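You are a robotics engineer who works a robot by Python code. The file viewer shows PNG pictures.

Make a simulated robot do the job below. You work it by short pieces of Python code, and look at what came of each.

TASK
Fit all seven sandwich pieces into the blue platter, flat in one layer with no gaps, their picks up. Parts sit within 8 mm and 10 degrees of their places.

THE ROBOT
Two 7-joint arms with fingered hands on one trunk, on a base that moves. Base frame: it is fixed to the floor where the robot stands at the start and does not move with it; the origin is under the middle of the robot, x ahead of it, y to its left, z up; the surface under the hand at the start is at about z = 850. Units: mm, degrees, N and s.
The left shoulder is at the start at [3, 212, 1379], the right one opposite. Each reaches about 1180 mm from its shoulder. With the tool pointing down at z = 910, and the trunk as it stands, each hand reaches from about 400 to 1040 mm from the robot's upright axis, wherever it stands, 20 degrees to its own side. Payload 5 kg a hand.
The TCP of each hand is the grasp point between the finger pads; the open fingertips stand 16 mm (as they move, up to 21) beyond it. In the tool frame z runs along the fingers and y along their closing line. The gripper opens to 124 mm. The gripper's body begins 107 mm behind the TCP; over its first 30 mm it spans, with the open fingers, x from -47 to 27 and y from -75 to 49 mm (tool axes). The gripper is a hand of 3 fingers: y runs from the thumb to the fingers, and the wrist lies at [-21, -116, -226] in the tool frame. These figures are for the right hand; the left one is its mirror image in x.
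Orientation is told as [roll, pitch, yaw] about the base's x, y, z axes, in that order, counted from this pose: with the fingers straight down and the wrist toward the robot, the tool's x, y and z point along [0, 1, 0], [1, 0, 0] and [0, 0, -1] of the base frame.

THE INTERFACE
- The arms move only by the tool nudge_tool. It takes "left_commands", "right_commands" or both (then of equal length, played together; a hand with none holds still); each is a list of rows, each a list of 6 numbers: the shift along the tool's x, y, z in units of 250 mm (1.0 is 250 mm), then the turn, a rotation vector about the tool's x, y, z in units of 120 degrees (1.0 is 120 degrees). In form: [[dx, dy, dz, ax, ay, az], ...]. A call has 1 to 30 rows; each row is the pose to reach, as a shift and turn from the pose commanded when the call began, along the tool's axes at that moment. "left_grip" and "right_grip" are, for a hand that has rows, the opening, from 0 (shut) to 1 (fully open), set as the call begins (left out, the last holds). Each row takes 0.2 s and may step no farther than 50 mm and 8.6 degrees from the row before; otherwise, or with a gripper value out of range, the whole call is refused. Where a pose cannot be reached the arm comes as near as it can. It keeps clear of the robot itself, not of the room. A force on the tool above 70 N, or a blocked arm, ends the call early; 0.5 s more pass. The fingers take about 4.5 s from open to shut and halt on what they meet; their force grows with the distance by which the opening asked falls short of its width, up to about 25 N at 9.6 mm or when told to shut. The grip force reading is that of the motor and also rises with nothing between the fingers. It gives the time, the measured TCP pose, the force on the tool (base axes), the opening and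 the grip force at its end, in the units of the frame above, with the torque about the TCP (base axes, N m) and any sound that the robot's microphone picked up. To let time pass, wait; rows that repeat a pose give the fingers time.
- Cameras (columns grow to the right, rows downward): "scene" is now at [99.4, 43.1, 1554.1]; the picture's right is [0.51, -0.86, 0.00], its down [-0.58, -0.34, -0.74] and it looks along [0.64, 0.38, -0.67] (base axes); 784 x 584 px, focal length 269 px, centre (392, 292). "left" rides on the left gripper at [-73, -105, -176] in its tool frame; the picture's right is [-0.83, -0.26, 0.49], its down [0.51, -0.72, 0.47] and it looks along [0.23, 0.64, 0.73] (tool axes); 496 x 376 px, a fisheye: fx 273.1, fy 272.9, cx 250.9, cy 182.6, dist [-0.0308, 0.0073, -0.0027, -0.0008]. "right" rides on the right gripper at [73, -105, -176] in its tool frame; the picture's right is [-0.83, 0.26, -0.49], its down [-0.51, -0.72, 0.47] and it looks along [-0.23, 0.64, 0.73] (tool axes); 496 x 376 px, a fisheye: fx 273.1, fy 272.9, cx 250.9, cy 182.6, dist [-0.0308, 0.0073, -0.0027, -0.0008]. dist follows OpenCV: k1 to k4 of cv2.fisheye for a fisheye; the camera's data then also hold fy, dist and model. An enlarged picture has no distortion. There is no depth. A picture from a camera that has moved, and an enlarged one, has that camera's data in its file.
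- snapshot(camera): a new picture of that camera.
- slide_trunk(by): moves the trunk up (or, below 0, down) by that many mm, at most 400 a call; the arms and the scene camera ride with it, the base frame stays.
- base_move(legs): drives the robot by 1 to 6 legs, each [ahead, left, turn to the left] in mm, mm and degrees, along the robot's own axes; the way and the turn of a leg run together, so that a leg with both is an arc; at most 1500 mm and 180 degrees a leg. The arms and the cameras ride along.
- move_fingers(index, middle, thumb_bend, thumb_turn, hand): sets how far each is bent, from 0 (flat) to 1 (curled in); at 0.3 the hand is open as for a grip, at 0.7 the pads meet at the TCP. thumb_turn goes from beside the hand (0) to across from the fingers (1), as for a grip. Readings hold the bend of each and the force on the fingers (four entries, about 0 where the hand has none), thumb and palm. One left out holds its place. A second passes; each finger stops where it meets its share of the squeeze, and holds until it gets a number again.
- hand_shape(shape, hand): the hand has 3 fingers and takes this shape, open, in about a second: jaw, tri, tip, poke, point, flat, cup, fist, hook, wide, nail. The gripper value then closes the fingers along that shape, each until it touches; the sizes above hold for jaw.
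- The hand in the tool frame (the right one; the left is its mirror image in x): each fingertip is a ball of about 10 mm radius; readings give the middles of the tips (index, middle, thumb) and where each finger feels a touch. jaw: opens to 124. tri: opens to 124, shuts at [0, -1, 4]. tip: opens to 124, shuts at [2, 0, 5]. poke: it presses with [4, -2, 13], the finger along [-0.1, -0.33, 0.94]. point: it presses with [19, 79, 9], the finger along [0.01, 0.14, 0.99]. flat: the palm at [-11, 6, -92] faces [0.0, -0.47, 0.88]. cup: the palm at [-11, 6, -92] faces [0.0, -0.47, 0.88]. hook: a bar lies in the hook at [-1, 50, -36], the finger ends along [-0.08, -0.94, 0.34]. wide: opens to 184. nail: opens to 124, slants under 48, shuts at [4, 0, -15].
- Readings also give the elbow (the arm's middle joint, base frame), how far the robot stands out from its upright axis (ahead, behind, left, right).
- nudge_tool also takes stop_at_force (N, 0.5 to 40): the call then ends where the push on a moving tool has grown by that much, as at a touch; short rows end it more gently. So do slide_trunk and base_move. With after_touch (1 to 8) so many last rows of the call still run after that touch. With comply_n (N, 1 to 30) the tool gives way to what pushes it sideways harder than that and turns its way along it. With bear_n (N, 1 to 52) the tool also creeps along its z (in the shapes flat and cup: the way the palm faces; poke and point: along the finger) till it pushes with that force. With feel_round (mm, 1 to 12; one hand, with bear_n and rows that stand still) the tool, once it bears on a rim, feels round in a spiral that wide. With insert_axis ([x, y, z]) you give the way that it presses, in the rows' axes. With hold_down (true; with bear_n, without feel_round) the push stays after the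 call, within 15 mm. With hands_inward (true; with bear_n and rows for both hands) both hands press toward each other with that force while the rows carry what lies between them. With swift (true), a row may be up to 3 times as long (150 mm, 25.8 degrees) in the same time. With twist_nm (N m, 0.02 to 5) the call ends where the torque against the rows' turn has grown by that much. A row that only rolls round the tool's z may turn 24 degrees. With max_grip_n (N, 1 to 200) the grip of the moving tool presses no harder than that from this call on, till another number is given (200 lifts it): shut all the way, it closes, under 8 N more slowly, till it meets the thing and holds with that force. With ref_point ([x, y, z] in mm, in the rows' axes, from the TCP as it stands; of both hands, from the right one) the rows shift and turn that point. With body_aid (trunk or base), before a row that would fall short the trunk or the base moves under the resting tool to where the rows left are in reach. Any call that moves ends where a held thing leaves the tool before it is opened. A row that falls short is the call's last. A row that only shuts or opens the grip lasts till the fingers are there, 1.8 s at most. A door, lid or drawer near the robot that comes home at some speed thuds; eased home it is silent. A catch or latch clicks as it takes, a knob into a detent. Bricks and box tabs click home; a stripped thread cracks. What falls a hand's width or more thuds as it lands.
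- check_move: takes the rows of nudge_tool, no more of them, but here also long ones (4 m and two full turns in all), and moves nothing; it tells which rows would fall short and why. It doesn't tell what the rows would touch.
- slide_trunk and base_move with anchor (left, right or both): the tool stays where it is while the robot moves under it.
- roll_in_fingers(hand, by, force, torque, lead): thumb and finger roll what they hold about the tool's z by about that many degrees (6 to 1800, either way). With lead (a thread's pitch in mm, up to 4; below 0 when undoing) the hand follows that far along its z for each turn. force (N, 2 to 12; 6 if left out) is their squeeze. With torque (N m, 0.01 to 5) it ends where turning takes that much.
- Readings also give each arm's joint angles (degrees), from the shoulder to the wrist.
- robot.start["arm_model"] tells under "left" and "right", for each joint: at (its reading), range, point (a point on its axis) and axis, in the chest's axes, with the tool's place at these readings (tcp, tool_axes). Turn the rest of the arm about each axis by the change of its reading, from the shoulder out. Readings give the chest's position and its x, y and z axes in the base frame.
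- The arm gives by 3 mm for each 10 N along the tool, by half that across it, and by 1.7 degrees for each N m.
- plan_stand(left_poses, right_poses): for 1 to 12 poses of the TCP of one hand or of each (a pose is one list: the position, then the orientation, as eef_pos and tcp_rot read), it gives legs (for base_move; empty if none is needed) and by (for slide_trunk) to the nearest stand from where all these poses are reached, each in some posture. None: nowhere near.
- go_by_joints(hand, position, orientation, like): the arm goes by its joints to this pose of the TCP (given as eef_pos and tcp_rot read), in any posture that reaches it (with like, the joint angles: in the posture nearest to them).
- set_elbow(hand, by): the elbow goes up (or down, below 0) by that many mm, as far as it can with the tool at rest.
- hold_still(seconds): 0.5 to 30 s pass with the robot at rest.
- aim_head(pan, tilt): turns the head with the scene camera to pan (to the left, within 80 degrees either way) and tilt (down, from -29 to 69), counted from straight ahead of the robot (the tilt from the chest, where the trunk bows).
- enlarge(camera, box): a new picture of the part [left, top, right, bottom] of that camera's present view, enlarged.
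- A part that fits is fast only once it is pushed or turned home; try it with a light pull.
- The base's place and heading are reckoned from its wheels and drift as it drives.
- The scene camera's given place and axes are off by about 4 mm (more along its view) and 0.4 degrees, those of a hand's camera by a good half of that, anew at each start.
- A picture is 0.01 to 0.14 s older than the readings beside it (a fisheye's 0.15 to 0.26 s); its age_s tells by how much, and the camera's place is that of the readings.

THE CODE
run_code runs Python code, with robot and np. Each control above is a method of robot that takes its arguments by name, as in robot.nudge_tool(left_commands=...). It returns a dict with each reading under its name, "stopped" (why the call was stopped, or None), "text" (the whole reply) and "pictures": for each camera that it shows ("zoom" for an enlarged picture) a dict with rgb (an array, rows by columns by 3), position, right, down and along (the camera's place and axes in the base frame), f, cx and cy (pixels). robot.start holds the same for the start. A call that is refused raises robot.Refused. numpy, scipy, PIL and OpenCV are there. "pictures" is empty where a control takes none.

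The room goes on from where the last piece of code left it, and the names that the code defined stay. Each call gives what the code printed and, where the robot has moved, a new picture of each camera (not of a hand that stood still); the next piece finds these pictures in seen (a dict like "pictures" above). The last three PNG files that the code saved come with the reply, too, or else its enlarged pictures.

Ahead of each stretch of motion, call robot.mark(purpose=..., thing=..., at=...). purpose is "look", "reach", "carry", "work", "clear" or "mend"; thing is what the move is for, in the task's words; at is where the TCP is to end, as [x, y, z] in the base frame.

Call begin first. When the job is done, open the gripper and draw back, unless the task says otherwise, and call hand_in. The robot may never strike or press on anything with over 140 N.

Request:
begin()

```text
The code runs in /workdir/runs/start0.
t: 0.0
left_eef_pos: [383.5, 462.9, 1045.0]
left_tcp_rot: [0.0, 0.1, 0.1]
left_wrist_force: [0.2, 0.8, 0.3]
left_torque: [0.02, 0.0, 0.0]
left_grip_width: 123.8
left_grasp_force: 0.1
left_shape: jaw
left_bend: [0.3, 0.3, 0.3, 0.97]
left_finger forces: [0.1, 0.0, 0.0, 0.0, 0.1, 0.0]
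left_fingertips: [[-9.0, 71.3, 4.8], [15.6, 71.2, 4.4], [0.3, -72.4, 2.4]]
left_joint angles: [9.3, 11.4, 43.1, 138.4, 33.6, -113.9, -18.9]
left_elbow: [50.0, 329.6, 917.2]
right_eef_pos: [712.6, 69.0, 1082.1]
right_tcp_rot: [-0.1, 0.1, 0.1]
right_wrist_force: [0.9, 0.6, -0.1]
right_torque: [0.0, -0.02, 0.02]
right_grip_width: 123.7
right_grasp_force: 0.1
right_shape: jaw
right_bend: [0.3, 0.3, 0.3, 0.97]
right_finger forces: [0.1, 0.1, 0.0, 0.0, 0.0, 0.0]
right_fingertips: [[9.7, 70.8, 4.5], [-16.6, 71.7, 4.8], [-0.6, -72.8, 2.1]]
right_joint angles: [76.2, 21.8, -72.8, 99.2, 37.2, -89.3, 69.3]
right_elbow: [432.8, -356.5, 1231.4]
trunk travel left (down, up): [-563.0, 0.0]
robot x, y, heading: [1.2, 1.6, -0.2]
stands out: [808.0, 260.0, 542.0, 439.0]
chest position: [-17.6, -0.8, 1379.9]
chest axes: [[0.9931, 0.0, -0.1172], [0.0, 1.0, 0.0], [0.1172, 0.0, 0.9931]]
head pan, tilt: [30.8, 42.3]
at 0 s; pictures: scene, right, left
```

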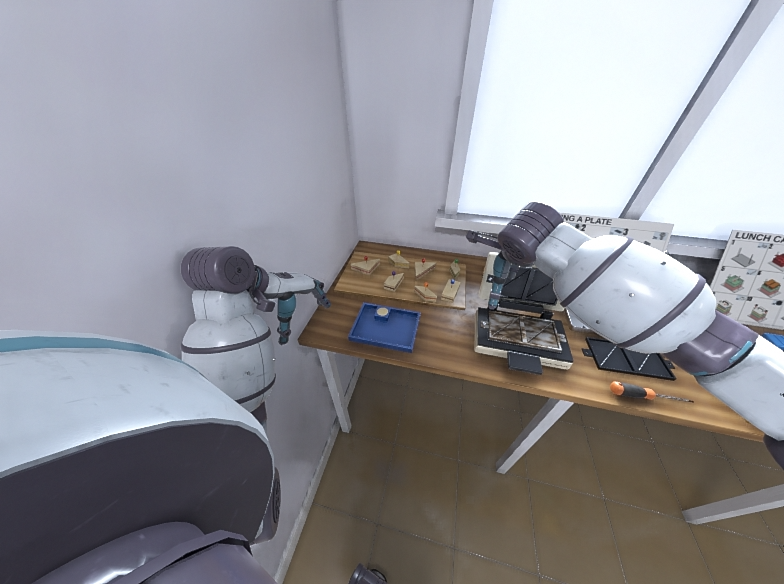

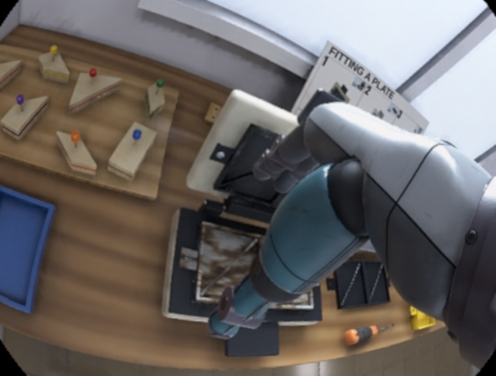

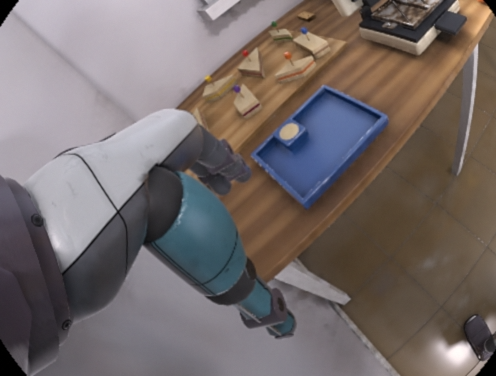

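```python
print(robot.start.keys())
print({k:(v if k!='rgb' else v.shape) for k,v in robot.start['pictures']['scene'].items()})
print({k:(v if k!='rgb' else v.shape) for k,v in robot.start['pictures']['left'].items()})
z1=robot.enlarge(camera='scene', box=[325,235,475,365])['pictures']['zoom']
print({k:(v if k!='rgb' else v.shape) for k,v in z1.items()})
z2=robot.enlarge(camera='scene', box=[340,235,470,315])['pictures']['zoom']
z3=robot.enlarge(camera='scene', box=[335,290,435,360])['pictures']['zoom']
print(robot.start['arm_model'])
```

```text
dict_keys(['stopped', 'text', 't', 'left_eef_pos', 'left_tcp_rot', 'left_wrist_force', 'left_torque', 'left_grip_width', 'left_grasp_force', 'left_shape', 'left_bend', 'left_finger forces', 'left_fingertips', 'left_joint angles', 'left_elbow', 'right_eef_pos', 'right_tcp_rot', 'right_wrist_force', 'right_torque', 'right_grip_width', 'right_grasp_force', 'right_shape', 'right_bend', 'right_finger forces', 'right_fingertips', 'right_joint angles', 'right_elbow', 'trunk travel left (down, up)', 'robot x, y, heading', 'stands out', 'chest position', 'chest axes', 'head pan, tilt', 'pictures', 'arm_model'])
{'position': array([  99.4,   43.1, 1554.1]), 'right': array([ 0.5117, -0.8591,  0.    ]), 'down': array([-0.5782, -0.3444, -0.7397]), 'along': array([ 0.6355,  0.3785, -0.673 ]), 'f': 269.0, 'cx': 392.0, 'cy': 292.0, 'age_s': 0.028, 'rgb': (584, 784, 3)}
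{'position': array([ 279.4,  388.8, 1222.1]), 'right': array([-0.2608, -0.8306, -0.4919]), 'down': array([-0.7221,  0.5061, -0.4717]), 'along': array([ 0.6407,  0.2322, -0.7318]), 'f': 273.1, 'cx': 250.9, 'cy': 182.6, 'fy': 272.9, 'dist': array([-0.0308,  0.0073, -0.0027, -0.0008]), 'model': 'fisheye', 'age_s': 0.216, 'rgb': (376, 496, 3)}
{'position': array([  99.4,   43.1, 1554.1]), 'right': array([ 0.5117, -0.8591,  0.    ]), 'down': array([-0.5782, -0.3444, -0.7397]), 'along': array([ 0.6355,  0.3785, -0.673 ]), 'f': 1208.5, 'cx': 356.1, 'cy': 256.1, 'age_s': 0.028, 'rgb': (584, 784, 3)}
{'left': {'at': [9.31, 11.41, 43.14, 138.43, 33.59, -113.91, -18.94], 'range': [[-66.0, 170.0], [-23.0, 147.0], [-147.0, 147.0], [2.0, 144.0], [-164.0, 164.0], [-115.0, 115.0], [-172.0, 172.0]], 'point': [[20.0, 127.9, 0.0], [20.0, 211.7, 0.0], [42.7, 240.1, -138.8], [120.9, 330.5, -453.7], [192.2, 395.1, -344.2], [295.6, 484.2, -76.7], [333.6, 484.2, -116.5]], 'axis': [[0.0, -1.0, 0.0], [0.9868, 0.0, 0.1618], [-0.1586, -0.1979, 0.9673], [0.6982, -0.7152, -0.0318], [-0.3446, -0.2967, -0.8906], [0.2345, -0.9459, 0.2244], [-0.6913, 0.0, 0.7225]], 'slides': [False, False, False, False, False, False, False], 'tcp': [437.1, 462.9, -287.1], 'tool_axes': [[0.0, 1.0, 0.0], [0.9931, 0.0, 0.1173], [0.1173, 0.0, -0.9931]]}, 'right': {'at': [76.21, 21.77, -72.8, 99.21, 37.24, -89.26, 69.26], 'range': [[-66.0, 170.0], [-23.0, 147.0], [-147.0, 147.0], [2.0, 144.0], [-164.0, 164.0], [-115.0, 115.0], [-172.0, 172.0]], 'point': [[20.0, -128.0, 0.0], [20.0, -211.7, 0.0], [149.4, -265.0, -31.8], [466.3, -357.3, -98.6], [538.1, -233.2, -72.0], [617.6, 47.6, -1.3], [655.7, 47.6, -41.0]], 'axis': [[0.0, -1.0, 0.0], [-0.2384, 0.0, -0.9712], [0.9019, -0.3709, -0.2214], [0.1212, -0.2746, 0.9539], [0.2648, 0.9351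, 0.2356], [0.6754, -0.3542, 0.6468], [0.6917, 0.0, -0.7222]], 'slides': [False, False, False, False, False, False, False], 'tcp': [759.2, 68.9, -211.6], 'tool_axes': [[0.0, 1.0, 0.0], [0.993, 0.0, 0.1177], [0.1177, 0.0, -0.993]]}}
at 0 s; pictures: 002_zoom.png, 003_zoom.png, 004_zoom.png
```

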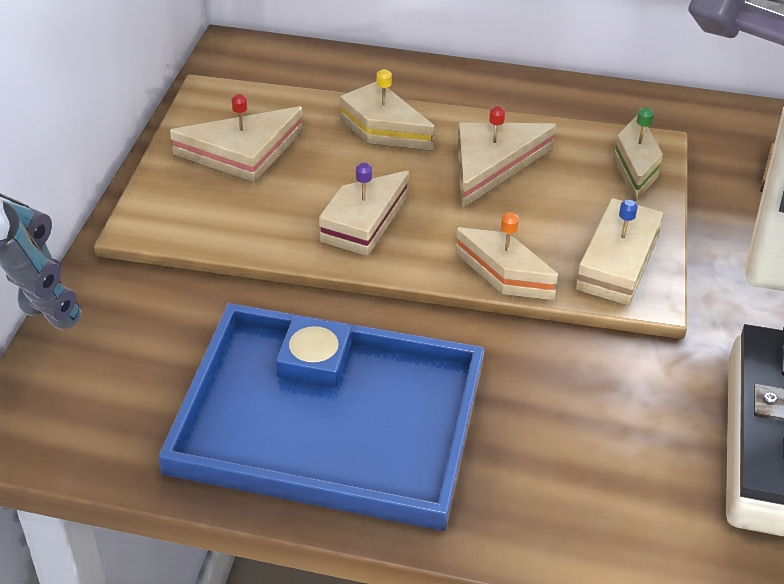

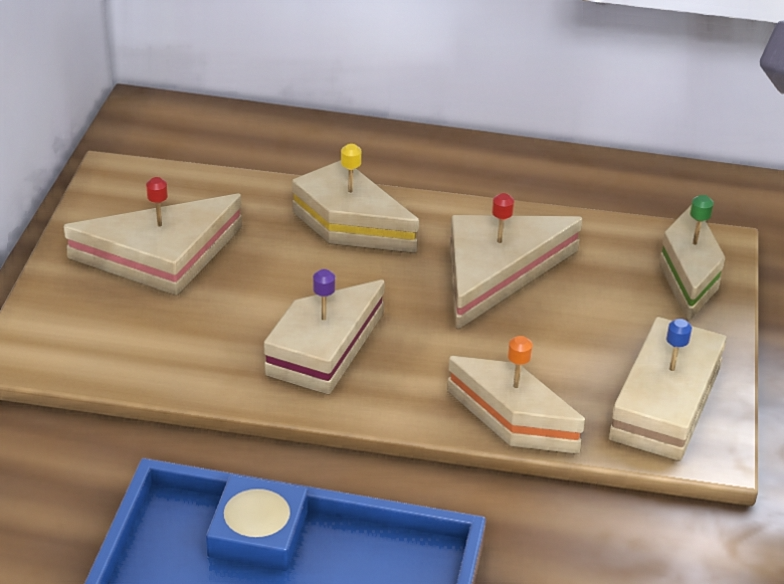

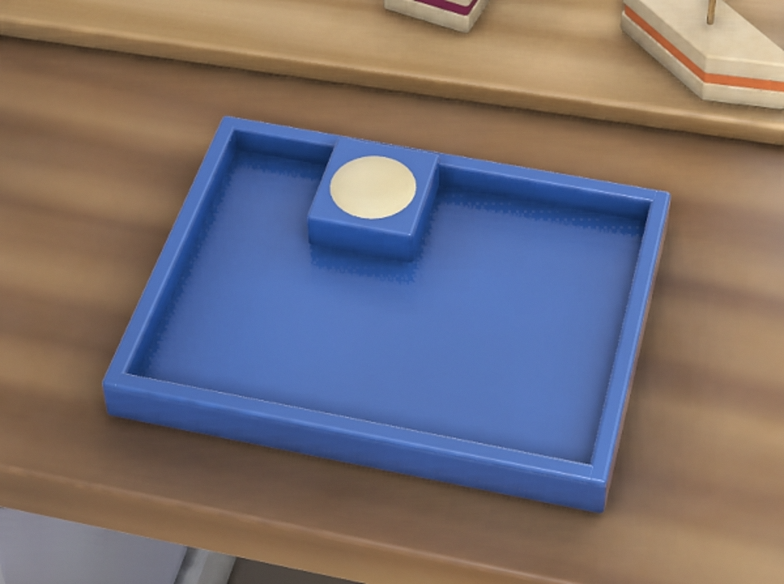

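```python
import cv2, pickle
from PIL import Image
def proj(c,P):
    P=np.atleast_2d(np.array(P,float))-c['position']
    x=P@c['right'];y=P@c['down'];z=P@c['along']
    if c.get('model')=='fisheye':
        r=np.hypot(x,y);th=np.arctan2(r,z);k=c['dist']
        thd=th*(1+k[0]*th**2+k[1]*th**4+k[2]*th**6+k[3]*th**8)
        s=thd/np.maximum(r,1e-9)
        return np.c_[c['cx']+c['f']*x*s,c['cy']+c['fy']*y*s]
    return np.c_[c['cx']+c['f']*x/z,c['cy']+c.get('fy',c['f'])*y/z]
def ray(c,uv):
    u=(uv[0]-c['cx'])/c['f'];v=(uv[1]-c['cy'])/c.get('fy',c['f'])
    if c.get('model')=='fisheye':
        thd=np.hypot(u,v);th=thd;k=c['dist']
        for _ in range(20): th=thd/(1+k[0]*th**2+k[1]*th**4+k[2]*th**6+k[3]*th**8)
        s=np.tan(th)/max(thd,1e-9);u*=s;v*=s
    d=u*c['right']+v*c['down']+c['along'];return d/np.linalg.norm(d)
def onz(c,uv,z):
    d=ray(c,uv);return c['position']+d*(z-c['position'][2])/d[2]
def tri(obs):
    A=np.zeros((3,3));b=np.zeros(3)
    for c,uv in obs:
        d=ray(c,uv);M=np.eye(3)-np.outer(d,d);A+=M;b+=M@c['position']
    P=np.linalg.solve(A,b)
    res=[np.linalg.norm(np.cross(P-c['position'],ray(c,uv))) for c,uv in obs]
    return P,res
def save(a,n): Image.fromarray(np.asarray(a).astype(np.uint8)).save(n)
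def zoom(cam,box): return robot.enlarge(camera=cam,box=[int(round(b)) for b in box])['pictures']['zoom']
zl1=zoom('left',[240,75,400,215])
zl2=zoom('left',[175,10,345,135])
zr1=zoom('right',[0,30,190,200])
for z in (zl1,zl2,zr1): print({k:(v if k!='rgb' else v.shape) for k,v in z.items()})
```

```text
{'position': array([ 279.4,  388.8, 1222.1]), 'right': array([-0.2608, -0.8306, -0.4919]), 'down': array([-0.7221,  0.5061, -0.4717]), 'along': array([ 0.6407,  0.2322, -0.7318]), 'f': 707.2, 'cx': 29.8, 'cy': 368.4, 'age_s': 0.216, 'rgb': (496, 496, 3)}
{'position': array([ 279.4,  388.8, 1222.1]), 'right': array([-0.2608, -0.8306, -0.4919]), 'down': array([-0.7221,  0.5061, -0.4717]), 'along': array([ 0.6407,  0.2322, -0.7318]), 'f': 645.7, 'cx': 218.8, 'cy': 559.0, 'age_s': 0.216, 'rgb': (496, 496, 3)}
{'position': array([ 606.9,  142.6, 1258.5]), 'right': array([ 0.2609, -0.8299,  0.4931]), 'down': array([-0.7205, -0.5073, -0.4727]), 'along': array([ 0.6424, -0.232 , -0.7304]), 'f': 328.9, 'cx': 570.6, 'cy': 405.8, 'age_s': 0.192, 'rgb': (496, 496, 3)}
at 0 s; pictures: 005_zoom.png, 006_zoom.png, 007_zoom.png
```

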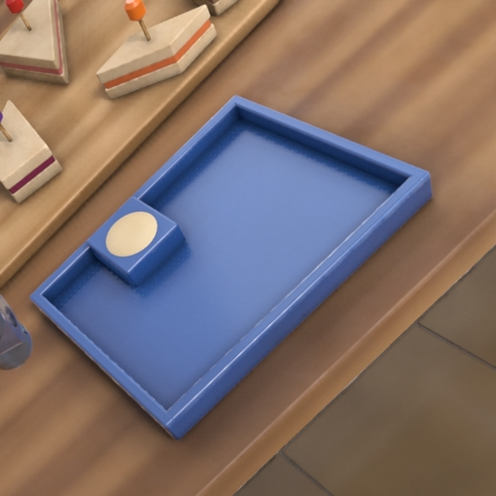

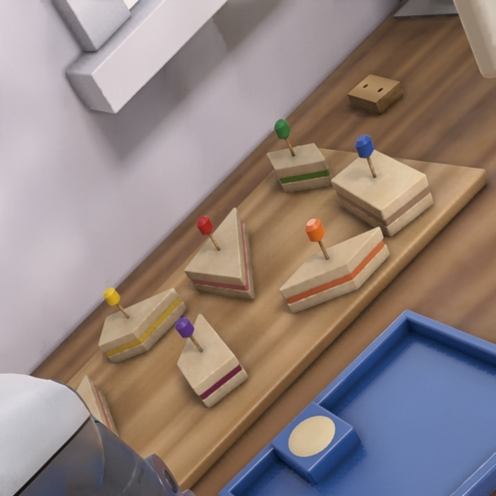

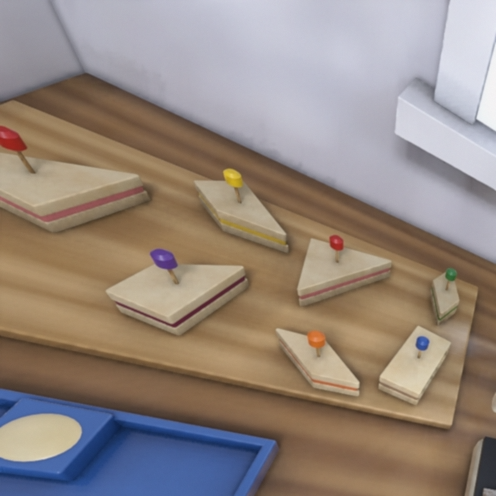

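```python
np.set_printoptions(precision=1,suppress=True,linewidth=150)
pts={
'knob yellow':[(z2,(351,156)),(zl2,(112,297)),(zr1,(233,178))],
'knob red2':[(z2,(503,206)),(zl2,(205,225)),(zr1,(336,243))],
'knob green':[(z2,(701.5,208)),(zl2,(282,129)),(zr1,(450.5,275))],
'knob blue':[(z2,(679,333)),(zl2,(364.5,146.5)),(zr1,(422,343))],
'knob orange':[(z2,(520,350)),(zl2,(315,229.5)),(zr1,(316.5,339))],
'knob purple':[(z2,(324,282)),(zl2,(184.5,327)),(zr1,(164,259))],
'knob red1':[(z2,(157,190)),(zr1,(10,139))],
'base orange':[(z2,(517,386)),(zl2,(327,258.5)),(zr1,(319,356))],
'base blue':[(z2,(673,369)),(zl2,(375,177)),(zr1,(418,358))],
'base purple':[(z2,(324,319)),(zl2,(201,350.5)),(zr1,(177,282))],
'base red2':[(z2,(500,241)),(zl2,(219,249)),(zr1,(337,262))],
'plat FR top':[(z3,(669,192)),(zl1,(236,96)),(zr1,(276,439))],
'plat FL top':[(z3,(225,116)),(zl1,(31,295))],
'plat NL top':[(z3,(103,381)),(zl1,(168,425))],
'plat NR top':[(z3,(607,481)),(zl1,(430,173))],
'plat NR bot':[(z3,(604,513)),(zl1,(432,198))],
'plat NL bot':[(z3,(107,414)),(zl1,(178,439))],
'cup NL bot':[(z3,(310,244)),(zl1,(135,287))],
'cup NL top':[(z3,(308,218)),(zl1,(127,271))],
'board NR top':[(z2,(757,492)),(zl2,(486,171)),(zr1,(452,424))],
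'blue NL bot':[(z2,(610,438)),(zl2,(391,236)),(zr1,(380,391))],
}
for k,o in pts.items():
    P,r=tri(o);print(k,P,np.array(r))
```

```text
knob yellow [926.3 500.8 920.1] [4.2 3.8 4.2]
knob red2 [924.8 383.9 921.5] [3.8 2.9 3.7]
knob green [990.7 269.9 921.2] [3.6 2.2 3.7]
knob blue [861.6 235.8 921. ] [3.2 2.5 3.4]
knob orange [798.  311.5 921.2] [3.6 2.8 3.4]
knob purple [794.6 445.3 920.9] [4.  3.4 3.6]
knob red1 [833.8 605.9 910.8] [2.3 2.3]
base orange [799.3 311.8 891. ] [3.3 2.4 2.9]
base blue [861.4 235.5 891.7] [2.7 2.  2.7]
base purple [795.8 445.8 891. ] [4.4 3.4 4.2]
base red2 [925.7 384.1 892.2] [3.9 2.6 3.6]
plat FR top [710.6 287.9 868.4] [3.5 3.8 3.9]
plat FL top [631.5 476.6 885.7] [0.1 0.1]
plat NL top [484.4 431.5 886.3] [1.1 1.1]
plat NR top [551.7 239.9 874.9] [0.8 0.8]
plat NR bot [552.1 240.1 853.2] [0.9 0.9]
plat NL bot [485.3 432.6 864.6] [2.1 2.1]
cup NL bot [602.6 412.3 866.1] [1.3 1.3]
cup NL top [599.8 410.5 886.3] [1.3 1.3]
board NR top [820.3 159.6 858.7] [3.7 3.1 3.7]
blue NL bot [812.5 251.8 863.8] [3.5 1.6 2.5]
at 0 s; pictures: none, as the robot has not moved
```

```python
def rectify(c,z,x0,x1,y0,y1,s=3):
    # image: up=+x, right=-y
    xs=np.arange(x1,x0,-1/s);ys=np.arange(y1,y0,-1/s)
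    X,Y=np.meshgrid(xs,ys,indexing='ij')
    uv=proj(c,np.c_[X.ravel(),Y.ravel(),np.full(X.size,z)]).astype(np.float32)
    return cv2.remap(c['rgb'],uv[:,0].reshape(X.shape),uv[:,1].reshape(X.shape),cv2.INTER_CUBIC)
save(rectify(z2,891,720,1060,170,680,2.5),'a.png')
save(rectify(z3,875,460,750,200,520,3),'b.png')
```

```text
at 0 s; pictures: a.png, b.png
```

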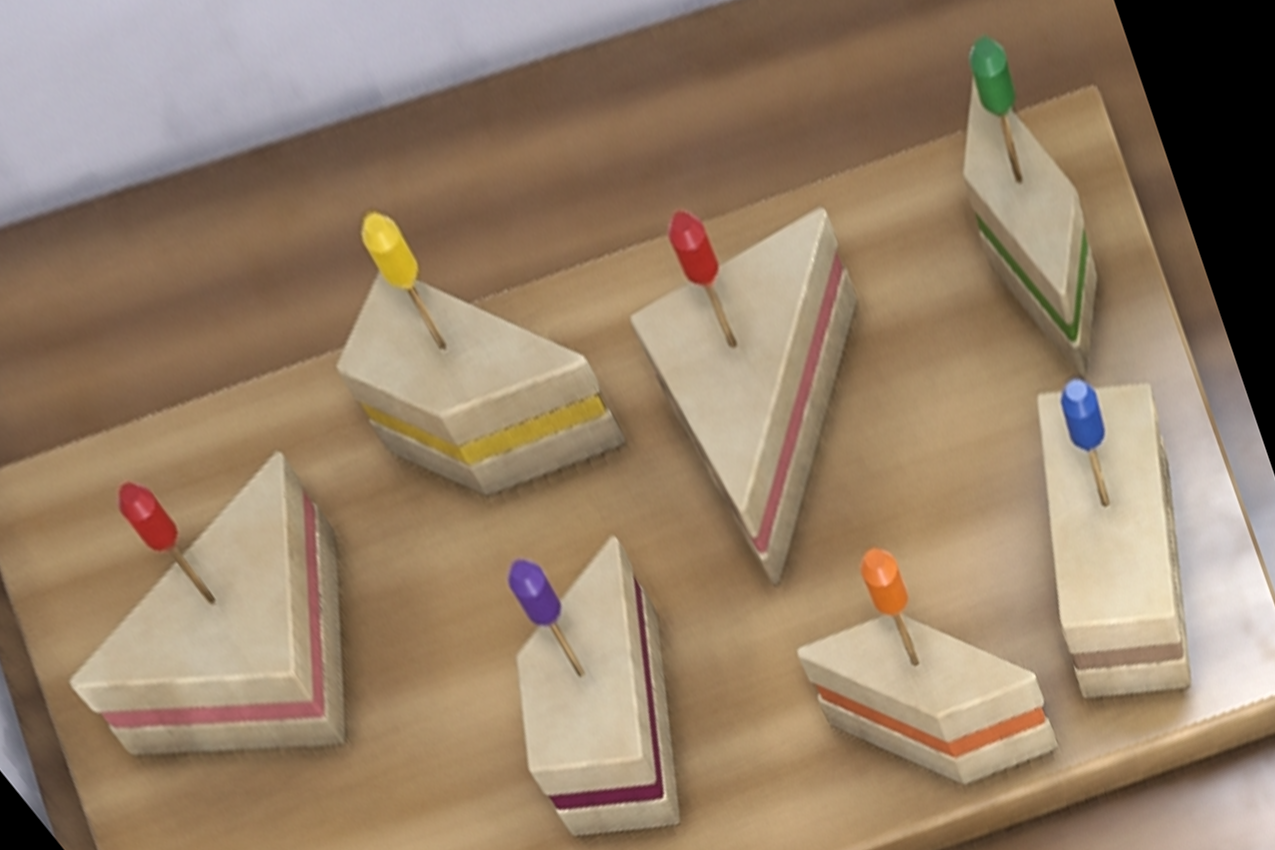

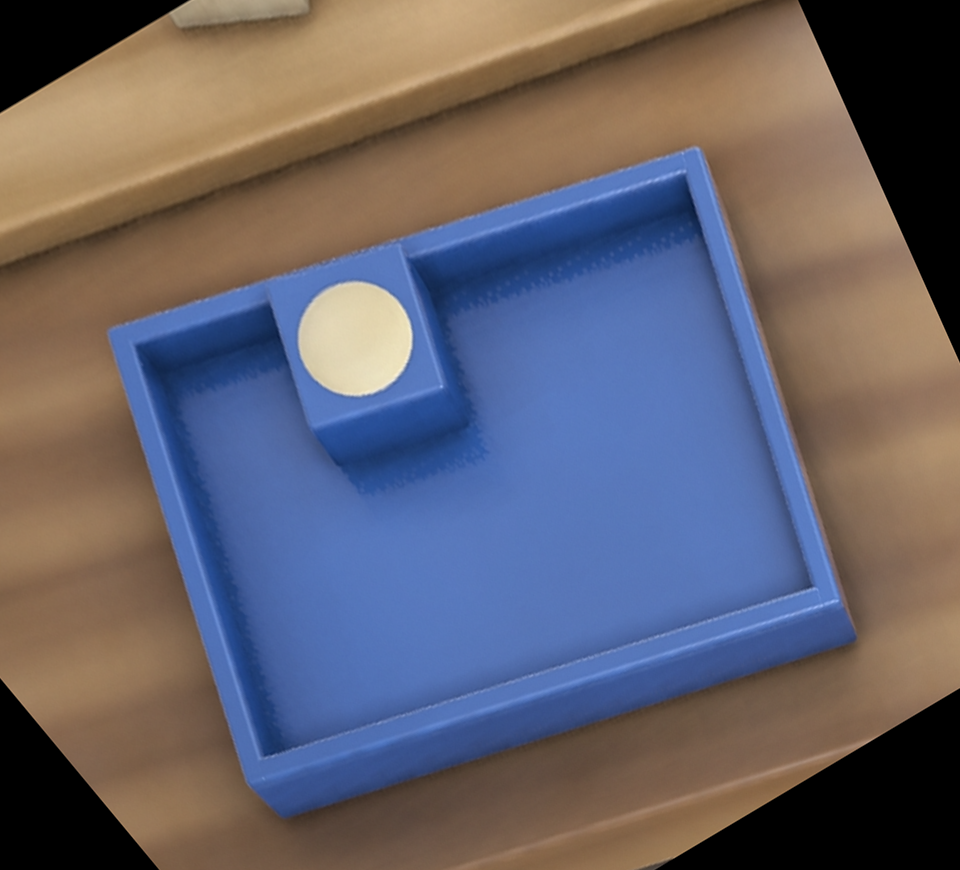

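```python
S0=robot.start['pictures']['scene'];L0=robot.start['pictures']['left'];R0=robot.start['pictures']['right']
for n,uv in dict(tFL=(359,240),tNL=(298,341),tN1=(540,391),tN2=(760,437)).items(): print(n,onz(S0,uv,850))
for n,uv in dict(legNL=(346,432),leg2=(502,472),wall1=(290,550),wall2=(330,430),wall3=(360,360),leg3=(690,520),base=(370,570)).items(): print(n,onz(S0,uv,0))
za=zoom('scene',[180,170,480,400])
zb=zoom('scene',[405,268,470,312])
zc=zoom('right',[50,110,165,195])
```

```text
tFL [1008.7  774.4  850. ]
tNL [405.7 580.  850. ]
tN1 [ 624.  -121.5  850. ]
tN2 [ 772.  -602.3  850. ]
legNL [462.3 551.6   0. ]
leg2 [ 708.6 -227.4    0. ]
wall1 [-27.7 463.5   0. ]
wall2 [425.6 633.5   0. ]
wall3 [873.7 754.5   0. ]
leg3 [ 950.9 -991.2    0. ]
base [ 95.2 143.5   0. ]
at 0 s; pictures: 008_zoom.png, 009_zoom.png, 010_zoom.png
```

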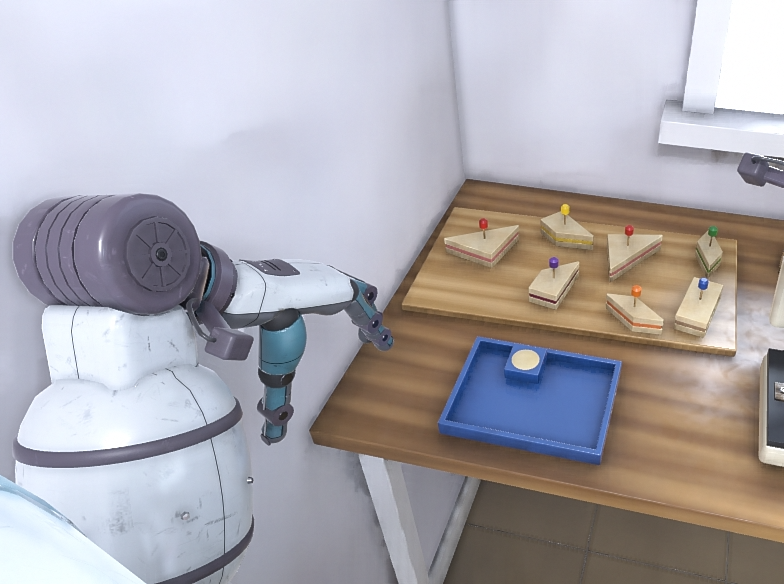

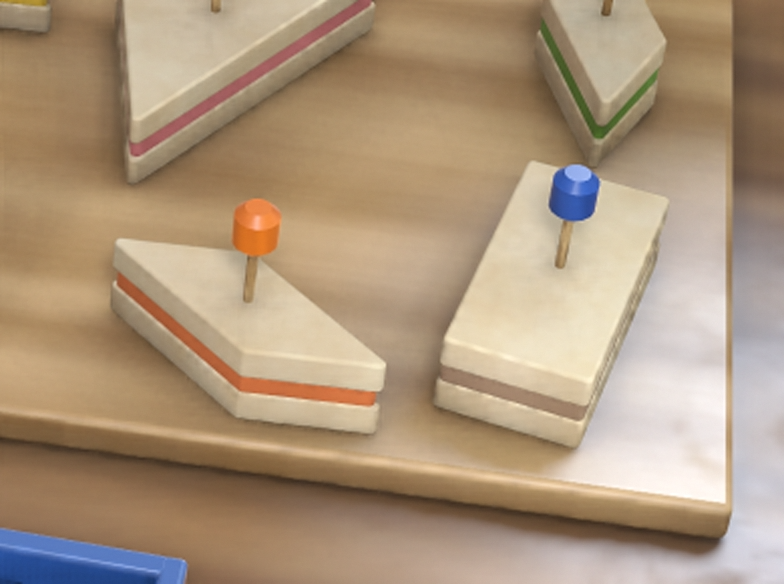

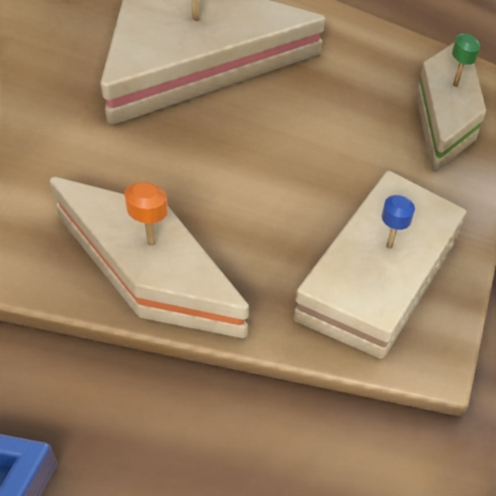

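```python
import itertools
from scipy.optimize import least_squares
from scipy.spatial.transform import Rotation as Rot
raw={'red1':[(70,683),(298,678),(280,452)],'red2':[(630,318),(745,520),(825,208)],
'blue':[(1038,395),(1061,628),(1175,620),(1151,384)],'purple':[(530,772),(643,762),(615,535),(517,660)],
'yellow':[(338,370),(440,417),(590,357),(385,268)],'orange':[(797,652),(940,718),(1037,675),(893,611)],'green':[(963,175),(1062,297),(1079,195),(975,70)]}
pb={'red1':(212,601),'red2':(732,344),'blue':(1105,502),'purple':(580,673),'yellow':(443,346),'orange':(914,661),'green':(1019,179)}
cv=lambda p:np.array([1060-p[1]/2.5,680-p[0]/2.5])
def R2(a): a=np.radians(a);return np.array([[np.cos(a),-np.sin(a)],[np.sin(a),np.cos(a)]])
def cen(P):
    P=np.array(P,float);Q=np.roll(P,-1,0);c=P[:,0]*Q[:,1]-P[:,1]*Q[:,0];return ((P+Q)*c[:,None]).sum(0)/(3*c.sum()),c.sum()/2
SH={'T':[(0,0),(2,0),(0,2)],'R':[(0,0),(2,0),(2,1),(0,1)],'Za':[(0,0),(2,0),(1,1),(0,1)],'Zb':[(0,0),(1,0),(2,1),(0,1)],'Pa':[(0,0),(1,0),(2,1),(1,1)],'Pb':[(1,0),(2,0),(1,1),(0,1)]}
PC={}
for n,r in raw.items():
    P=np.array([cv(p) for p in r]);best=[]
    for s,V in SH.items():
        if len(V)!=len(P):continue
        V=np.array(V,float);V=V-cen(V)[0]
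        for k in range(len(P)):
            Q=np.roll(P,k,0);a=(V-V.mean(0))@[1,1j];b=(Q-Q.mean(0))@[1,1j];w=(a.conj()@b)/(a.conj()@a)
            c=Q.mean(0)@[1,1j]-w*(V.mean(0)@[1,1j])
            best.append((np.abs(w*a-b).max(),s,abs(w),np.degrees(np.angle(w)),c))
    e,s,u,a,c=min(best,key=lambda t:t[0]);PC[n]=dict(s=s,a=a,xy=cv(pb[n]))
    print(n,s,round(e,1),round(u,1),round(a,1),np.round(c,1),cv(pb[n]),cen(P)[1]>0)
# platter frame: X to the right along the long side (0..4), Y away from the robot (0..3); cup in X1..2,Y2..3
from matplotlib.path import Path
```

```text
red1 T 1.9 44.8 2.8 (818.3+593.6j) [819.6 595.2] True
red2 T 1.2 45.6 -149.9 (920.5+386.7j) [922.4 387.2] True
blue R 1.0 46.8 5.5 (857.3+237.5j) [859.2 238. ] True
purple Za 0.8 45.3 6.7 (788.6+447.1j) [790.8 448. ] True
yellow Zb 0.7 45.0 -113.8 (920.6+502.5j) [921.6 502.8] True
orange Pb 1.8 43.7 111.6 (794.4+313.3j) [795.6 314.4] True
green Pa 2.6 44.1 -6.3 (986.3+272.1j) [988.4 272.4] True
Traceback (most recent call last):
  File "code6", line 27, in <module>
    from matplotlib.path import Path
ModuleNotFoundError: No module named 'matplotlib'
at 0 s; pictures: none, as the robot has not moved
```

```python
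cells=[(i+dx,j+dy) for i in range(4) for j in range(3) if (i,j)!=(1,2) for dx,dy in((.5,.2),(.5,.8),(.2,.5),(.8,.5))]
cells=np.array(cells)
def inside(V,p):
    V=np.array(V,float);E=np.roll(V,-1,0)-V
    return np.all(E[None,:,0]*(p[:,None,1]-V[None,:,1])-E[None,:,1]*(p[:,None,0]-V[None,:,0])>0,axis=1)
PL={}
for s,V in SH.items():
    PL[s]={}
    for k in range(4):
        W=np.round(np.array(V)@R2(90*k).T)
        for i in range(-2,7):
            for j in range(-2,6):
                m=inside(W+[i,j],cells)
                if m.sum()==round(4*cen(V)[1]):
                    PL[s].setdefault(sum(1<<int(q) for q in np.nonzero(m)[0]),(k,W+[i,j]))
from collections import Counter
sols=[]
def rec(mask,cnt,acc):
    if mask==(1<<44)-1: sols.append(list(acc));return
    b=(~mask)&(mask+1)
    for s in cnt:
        if cnt[s]:
            for m,v in PL[s].items():
                if m&b and not m&mask:
                    cnt[s]-=1;rec(mask|m,cnt,acc+[(s,)+v]);cnt[s]+=1
rec(0,Counter(p['s'] for p in PC.values()),[])
wrap=lambda a,p=360:(a+p/2)%p-p/2
pa=17.3-90
for so in sols:
    print('---')
    for s,k,W in so:
        print(s,k,W.astype(int).tolist(),{n:round(wrap(pa+90*k-p['a'],180 if s[0] in 'RP' else 360)) for n,p in PC.items() if p['s']==s})
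```

```text
---
T 0 [[0, 0], [2, 0], [0, 2]] {'red1': -76, 'red2': 77}
Zb 3 [[0, 3], [0, 2], [1, 1], [1, 3]] {'yellow': -49}
Pa 1 [[2, 0], [2, 1], [1, 2], [1, 1]] {'green': 24}
Pb 0 [[2, 1], [3, 1], [2, 2], [1, 2]] {'orange': -4}
Za 0 [[2, 0], [4, 0], [3, 1], [2, 1]] {'purple': -79}
T 2 [[4, 2], [2, 2], [4, 0]] {'red1': 104, 'red2': -103}
R 0 [[2, 2], [4, 2], [4, 3], [2, 3]] {'blue': -78}
at 0 s; pictures: none, as the robot has not moved
```

```python
AM=robot.start['arm_model']
RB=np.array([[0,1,0],[1,0,0],[0,0,-1.]]).T
def Rtool(rpy): return Rot.from_euler('xyz',rpy,degrees=True).as_matrix()@RB
def Rz(a): return Rot.from_euler('z',a,degrees=True).as_matrix()
def rv(a,t):
    K=np.array([[0,-a[2],a[1]],[a[2],0,-a[0]],[-a[1],a[0],0]]);return np.eye(3)+np.sin(t)*K+(1-np.cos(t))*K@K
def fk(h,q,cp,cR):
    m=AM[h];R=cR.copy();t=cp.copy();pts=[];axs=[]
    for i in range(7):
        p=np.array(m['point'][i]);a=np.array(m['axis'][i]);a=a/np.linalg.norm(a)
        pts.append(R@p+t);axs.append(R@a)
        Ri=rv(a,np.radians(q[i]-m['at'][i]));t=t+R@(p-Ri@p);R=R@Ri
    return R@np.array(m['tcp'])+t,R@np.array(m['tool_axes']).T,np.array(pts),np.array(axs)
cp0=np.array(robot.start['chest position']);cR0=np.array(robot.start['chest axes']).T
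def chest(b): return Rz(b[2])@cp0+[b[0],b[1],0],Rz(b[2])@cR0
def ik(h,p,R,q0,cp,cR,n=40):
    q=np.array(q0,float);rg=np.array(AM[h]['range'])
    for _ in range(n):
        P,Rr,pts,axs=fk(h,q,cp,cR)
        e=np.r_[(p-P)/300,Rot.from_matrix(R@Rr.T).as_rotvec()]
        if np.linalg.norm(e)<1e-3:break
        J=np.vstack([np.cross(axs,P-pts).T/300,axs.T])
        e2=e*min(1,.25/np.linalg.norm(e))
        for _2 in range(3):
            dq=np.degrees(J.T@np.linalg.solve(J@J.T+1e-3*np.eye(6),e2))
            bad=((q+dq<rg[:,0])&(q<rg[:,0]+.01))|((q+dq>rg[:,1])&(q>rg[:,1]-.01))
            if not bad.any():break
            J[:,bad]=0
        q=np.clip(q+dq,rg[:,0],rg[:,1])
    return q,np.linalg.norm(e),pts
for h in('left','right'):
    P,R,pts,_=fk(h,robot.start[h+'_joint angles'],cp0,cR0);print(P,pts[[1,3,5]])
# rough places
pO=np.array([750-757/3,520-262/3])+R2(pa)@[2,2]
slot={'red1':(0,[[0,0],[2,0],[0,2]]),'yellow':(3,[[0,3],[0,2],[1,1],[1,3]]),'green':(1,[[2,0],[2,1],[1,2],[1,1]]),'orange':(0,[[2,1],[3,1],[2,2],[1,2]]),'purple':(0,[[2,0],[4,0],[3,1],[2,1]]),'red2':(2,[[4,2],[2,2],[4,0]]),'blue':(0,[[2,2],[4,2],[4,3],[2,3]])}
rough={n:(PC[n]['xy'],pO+R2(pa)@cen(W)[0]*47,wrap(pa+90*k-PC[n]['a'],180 if PC[n]['s'][0] in 'RP' else 360)) for n,(k,W) in slot.items()}
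print(rough)
pyaw={'blue':80,'yellow':65,'red2':95,'purple':85,'red1':80,'orange':45,'green':26}
def trial(h,b,pyaw):
    cp,cR=chest(b);q=robot.start[h+'_joint angles']
    for n,y in pyaw.items():
        for xy,yy in((rough[n][0],y),(rough[n][1],y+rough[n][2])):
            q,e,pts=ik(h,np.r_[xy,925],Rtool([0,0,yy]),q,cp,cR);print(n,round(yy),q,round(e,3),pts[3])
for b in[(250,-30,20),(250,50,15)]:
    print(b);trial('right',b,pyaw)
poses=[[*rough[n][0],925,0,0,y] for n,y in pyaw.items()]+[[*rough[n][1],915,0,0,y+rough[n][2]] for n,y in pyaw.items()][:5]
print(robot.plan_stand(right_poses=[[float(v) for v in p] for p in poses])['text'])
```

```text
[ 383.   461.8 1043.3] [[   2.3  210.9 1377.6]
 [  49.2  329.6  915.1]
 [ 267.2  483.3 1268.8]]
[ 711.8   67.5 1080.6] [[   2.3 -212.5 1377.6]
 [ 433.8 -358.3 1227.3]
 [ 595.8   46.5 1306.1]]
{'red1': (array([819.6, 595.2]), array([539.4, 410.8]), np.float64(-75.51450974614582)), 'yellow': (array([921.6, 502.8]), array([607.7, 437.5]), np.float64(-48.88218833107993)), 'green': (array([988.4, 272.4]), array([566., 378.]), np.float64(23.64019174590989)), 'orange': (array([795.6, 314.4]), array([595.4, 362.6]), np.float64(-4.258082327289486)), 'purple': (array([790.8, 448. ]), array([558.9, 312.9]), np.float64(-79.3527516716699)), 'red2': (array([922.4, 387.2]), array([606.6, 300.4]), np.float64(-102.78003167364596)), 'blue': (array([859.2, 238. ]), array([654.3, 331.7]), np.float64(-78.24011397699074))}
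(250, -30, 20)
blue 80 [ 71.6  32.3 -82.9  94.4  67.  -48.1   2.3] 0.0 [ 763.8 -309.3 1201.8]
blue 2 [  54.2    4.5  -78.7  104.6   11.  -113.    95.4] 0.001 [ 662.1 -108.7 1058.4]
yellow 65 [ 74.4  -3.8 -77.7  48.4  59.7 -48.3   7.9] 0.0 [ 717.6  -15.  1204.2]
yellow 16 [  61.1   -4.8  -85.8   94.4   17.3 -102.4   91.8] 0.0 [ 662.2  -25.7 1103.7]
red2 95 [ 79.6  10.3 -88.9  58.9  97.  -47.3 -34.9] 0.0 [ 770.7 -120.3 1237.9]
red2 -8 [  74.2    3.3 -100.2  108.9   38.1 -113.1  131.1] 0.0 [ 736.2  -70.8 1188.1]
purple 85 [  97.2    2.7 -120.5   76.    89.9  -24.    12.7] 0.001 [ 772.5  -57.2 1362.8]
purple 6 [  80.8   -0.3 -107.8  112.7   40.5 -105.3  130.2] 0.0 [ 741.6  -38.3 1236.1]
red1 80 [  86.3  -16.4 -109.7   38.5  101.6  -35.    -7.4] 0.0 [ 680.8   78.8 1284.4]
red1 4 [  98.7  -18.7 -119.7   98.1   61.   -87.   140.4] 0.0 [ 679.1   94.4 1374.7]
orange 45 [ 108.2    8.  -133.6  100.6   42.   -40.6  101. ] 0.0 [ 783.  -106.  1448.5]
orange 41 [ 104.    -4.7 -125.8  110.7   41.7  -64.   117. ] 0.0 [ 746.2   -3.2 1416.6]
green 26 [ 105.8   10.8 -135.4   80.5   58.3  -37.2   91.7] 0.0 [ 791.2 -128.4 1426.9]
green 50 [ 104.6   -6.7 -126.1  110.7   39.7  -59.6  112.8] 0.0 [ 737.7   11.3 1421. ]
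(250, 50, 15)
blue 80 [ 71.4  35.7 -83.5  98.1  70.7 -47.6  -3.7] 0.0 [ 730.9 -300.  1206. ]
blue 2 [  51.7    9.5  -79.5  113.7    9.5 -113.5   92.7] 0.001 [ 649.1 -109.  1044.3]
yellow 65 [ 73.3   1.9 -79.8  60.8  59.1 -49.8  10. ] 0.0 [ 729.4  -21.2 1193.2]
yellow 16 [  58.     0.   -86.5  105.1   14.7 -104.8   89.6] 0.0 [ 659.4  -23.3 1079.6]
red2 95 [ 80.1  14.2 -91.   66.7  98.2 -47.  -36.1] 0.0 [ 765.8 -117.  1242. ]
red2 -8 [  77.1    7.  -105.1  118.1   38.7 -111.7  134. ] 0.0 [ 745.9  -61.5 1207.4]
purple 85 [ 107.5   -0.9 -135.3   84.6   99.8  -10.4   12.6] 0.001 [ 756.9   -0.4 1441.6]
purple 6 [ 150.6  -23.  -147.   124.9  164.     0.3   59.4] 0.695 [ 524.3  115.6 1709.1]
red1 80 [  94.9  -12.4 -122.5   56.3  107.7  -25.7   -0.1] 0.001 [ 717.1   92.2 1343.6]
red1 4 [ 110.1  -23.  -126.9  109.    65.   -77.1  150.7] 0.0 [ 660.1  160.7 1455.6]
orange 45 [ 116.9    2.2 -145.5  106.9   30.2  -32.7  119.7] 0.0 [ 750.8  -34.1 1514.6]
orange 41 [ 113.9   -9.9 -135.1  119.3   36.8  -57.3  130.9] 0.0 [ 717.8   66.  1490.9]
green 26 [ 112.5    6.6 -147.    85.8   54.1  -27.7  102.6] 0.0 [ 768.2  -68.2 1478.1]
green 50 [ 109.5   -7.4 -131.2  119.5   33.8  -57.8  120.7] 0.0 [ 733.    50.9 1458.2]
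legs: [[300.0, 225.0, 0.0]]
by: 0.0
at 0 s; pictures: scene
```

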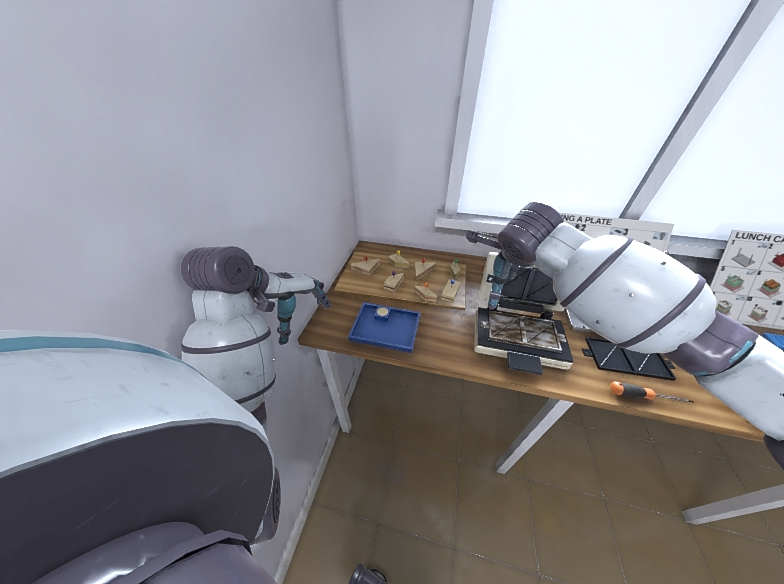

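```python
za=zoom('scene',[440,195,700,390])
zb=zoom('right',[160,20,440,260])
```

```text
at 0 s; pictures: 013_zoom.png, 014_zoom.png
```

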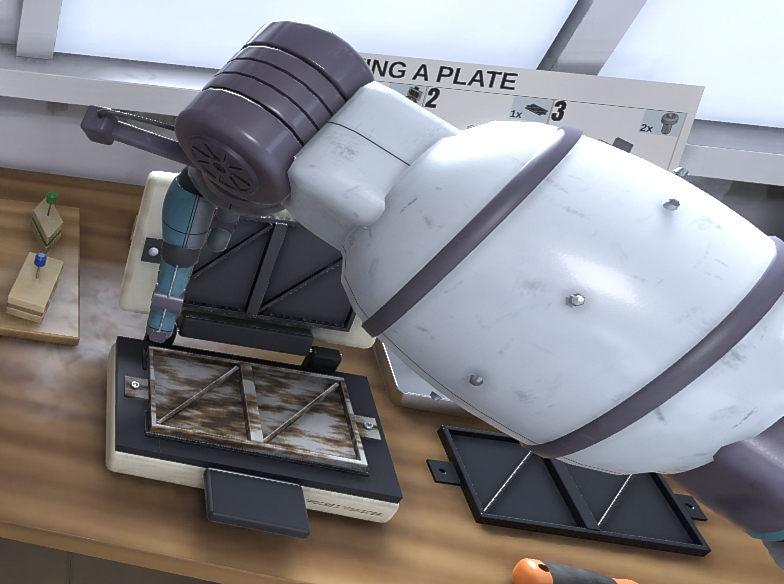

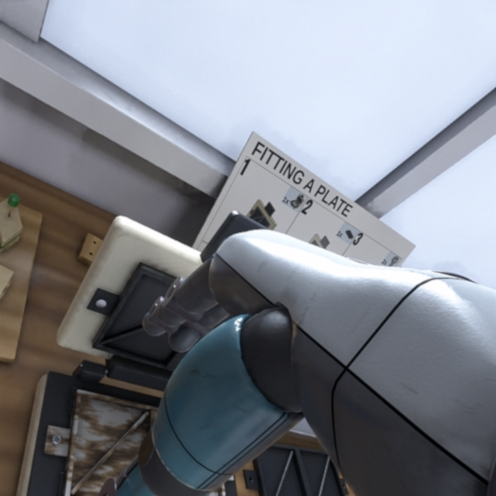

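```python
uv_=lambda P:np.r_[R2(-17.6)@P[:2],P[2:]]
for k,o in {'lid TL':[(za,(151,172)),(zb,(117,215))],'lid screw':[(za,(153,251)),(zb,(101,303))],'poster TR':[(za,(705,86)),(zb,(416,245))],'base screw':[(za,(135,384)),(zb,(56,440))],'lid BL':[(za,(120,308)),(zb,(57,343))]}.items():
    P,r=tri(o);print(k,P,uv_(P),np.array(r))
def swivel(pts):
    S,E,W=pts[1],pts[3],pts[5];a=(W-S)/np.linalg.norm(W-S);d=np.array([0,0,-1.]);d-=a*(d@a);d/=np.linalg.norm(d);l=np.cross(a,d)
    return np.degrees(np.arctan2((E-S)@l,(E-S)@d))
def iks(h,p,R,sw,q0,cp,cR):
    def f(q):
        P,Rr,pts,_=fk(h,q,cp,cR);return np.r_[(p-P)/300,Rot.from_matrix(R@Rr.T).as_rotvec(),np.radians(swivel(pts)-sw)]
    r=least_squares(f,q0,method='lm',max_nfev=200,xtol=1e-4);return r.x,np.linalg.norm(r.fun),fk(h,r.x,cp,cR)[2]
print(swivel(fk('left',robot.start['left_joint angles'],cp0,cR0)[2]))
pyaw={'blue':50,'yellow':45,'red2':80,'purple':60,'red1':60,'orange':20,'green':20}
for b in[(200,-120,0)]:
    cp,cR=chest(b)
    for sw in(25,55):
      print(b,sw)
      for n,y in pyaw.items():
        for xy,yy in((rough[n][0],y),(rough[n][1],y+rough[n][2])):
            q,e,pts=iks('left',np.r_[xy,925],Rtool([0,0,yy]),sw,[20,30,20,90,0,-70,0],cp,cR);print(n,round(yy),q,round(e,3),uv_(pts[3]))
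```

```text
lid TL [ 889.1  144.6 1065.4] [ 891.2 -131.  1065.4] [2.7 2.7]
lid screw [852.1 113.4 992.9] [ 846.5 -149.6  992.9] [2.7 2.7]
poster TR [1280.  -346.3 1122. ] [1115.4 -717.1 1122. ] [2. 2.]
base screw [738.6  79.5 903. ] [ 728.1 -147.6  903. ] [1.7 1.7]
lid BL [839.7 128.  908.6] [ 839.1 -131.9  908.6] [2.1 2.1]
6.7923446386700945
(200, -120, 0) 25
blue 50 [  25.3   21.4   -9.4  105.6   -7.3 -100.1   54.4] 0.0 [439.  133.2 964.4]
blue -28 [  0.9  22.5  29.7 119.1  51.1 -93.1 -35.2] 0.0 [267.9 220.  941.6]
yellow 45 [ 32.4  30.5   6.9  80.9   5.7 -79.4  31.8] 0.0 [ 494.6  197.4 1023.5]
yellow -4 [ -3.7  20.8  41.6 119.4  44.1 -89.2 -24.6] 0.0 [227.6 224.6 941.2]
red2 80 [  37.6   24.    -6.2   82.4  -12.2 -102.8   71.2] 0.0 [ 521.9  129.9 1019.4]
red2 -23 [ -5.4  18.1  31.4 128.   47.4 -92.3 -29.7] 0.0 [209.1 204.1 932.4]
purple 60 [ 17.2  26.6  11.9 104.5  -3.3 -94.9  46.6] 0.0 [393.7 202.2 966.6]
purple -19 [ -9.9  14.4  37.4 131.9  47.9 -93.2 -31.1] 0.0 [164.  190.1 930.5]
red1 60 [ 23.7  32.7  18.   86.8   2.1 -84.1  37.9] 0.0 [ 442.4  235.7 1007.9]
red1 -16 [ -8.3  16.4  47.8 124.5  52.5 -95.1 -37.2] 0.0 [179.6 206.9 935.3]
orange 20 [ 12.9  24.3   9.1 113.3  13.8 -86.2  18.8] 0.0 [359.6 193.3 950.3]
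orange 16 [ -8.6  15.6  33.  131.8  25.3 -87.    0.8] 0.0 [177.6 194.2 930.5]
green 20 [ 36.5  23.2  -7.2  85.3  10.6 -78.6  23.6] 0.0 [ 514.1  125.4 1011.8]
green 44 [-10.9  14.3  29.5 135.8   6.2 -91.6  26.6] 0.0 [157.1 187.2 930.3]
(200, -120, 0) 55
blue 50 [ 35.3  42.7 -34.3 105.6  14.  -98.6  79.3] 0.0 [ 505.1  259.6 1070.7]
blue -28 [-11.6  45.2  19.8 119.1  62.8 -70.6 -20.6] 0.0 [ 257.5  378.6 1055. ]
yellow 45 [ 34.7  49.  -18.3  80.9  23.5 -74.3  51.8] 0.0 [ 500.2  308.  1109.3]
yellow -4 [-21.3  40.6  33.8 119.5  54.4 -68.8  -7. ] 0.0 [ 187.1  378.7 1054.6]
red2 80 [  45.3   41.7  -33.9   82.4   14.6 -102.3   92.1] 0.0 [ 554.4  237.9 1106.6]
red2 -23 [-19.   41.3  22.9 128.   56.2 -70.3 -12.5] 0.0 [ 202.7  373.4 1047.8]
purple 60 [ 16.   49.3  -7.1 104.5  15.8 -92.2  71. ] 0.0 [ 411.1  342.4 1072.1]
purple -19 [-25.9  36.4  29.9 131.9  55.7 -70.8 -13.6] 0.0 [ 143.2  363.2 1045.7]
red1 60 [ 20.   52.2  -2.2  86.8  20.5 -79.9  58.9] 0.0 [ 432.   353.9 1099.2]
red1 -16 [-27.9  34.9  40.5 124.5  63.2 -71.8 -22.7] 0.0 [ 124.8  362.9 1050.2]
orange 20 [ 12.9  48.3  -9.  113.3  25.6 -77.4  43.4] 0.0 [ 393.9  341.4 1061.1]
orange 16 [-22.9  38.8  25.1 131.8  31.3 -73.4  26. ] 0.0 [ 170.   368.3 1045.8]
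green 20 [ 44.6  41.3 -34.6  85.3  26.9 -71.7  44.1] 0.0 [ 551.6  235.9 1101.7]
green 44 [-23.6  38.5  21.6 135.8  14.8 -86.2  54.8] 0.0 [ 164.3  366.3 1044.6]
at 0 s; pictures: none, as the robot has not moved
```

```python
def zat(cam,c,P,pad=4,minw=0):
    uv=proj(c,P);lo=uv.min(0)-pad;hi=uv.max(0)+pad;m=(lo+hi)/2;w=np.maximum((hi-lo)/2,minw/2)
    H,W=c['rgb'].shape[:2]
    z=zoom(cam,[max(0,m[0]-w[0]),max(0,m[1]-w[1]),min(W,m[0]+w[0]),min(H,m[1]+w[1])]);z['cam']=cam;return z
def bbox(xy,r,z0,z1): return np.array([[xy[0]+r*np.cos(t),xy[1]+r*np.sin(t),z] for t in np.arange(0,6.28,.5) for z in(z0,z1)])
V0={}
for n,p in PC.items():
    V0['s',n]=zat('scene',S0,bbox(p['xy'],65,860,925),0)
    if n!='red1':
        V0['l',n]=zat('left',L0,bbox(p['xy'],62,860,925),0);V0['r',n]=zat('right',R0,bbox(p['xy'],62,860,925),0)
V0['s','plat']=zat('scene',S0,bbox((592,357),122,850,880),0)
V0['l','plat']=zat('left',L0,bbox((592,357),125,850,880),0)
zz=zoom('left',[245,105,325,185])
save(zz['rgb'],'a.png');save(np.hstack([V0['l','purple']['rgb'],V0['r','purple']['rgb'],V0['r','blue']['rgb']]),'b.png');save(V0['s','plat']['rgb'],'c.png')
```

```text
at 0 s; pictures: a.png, b.png, c.png
```

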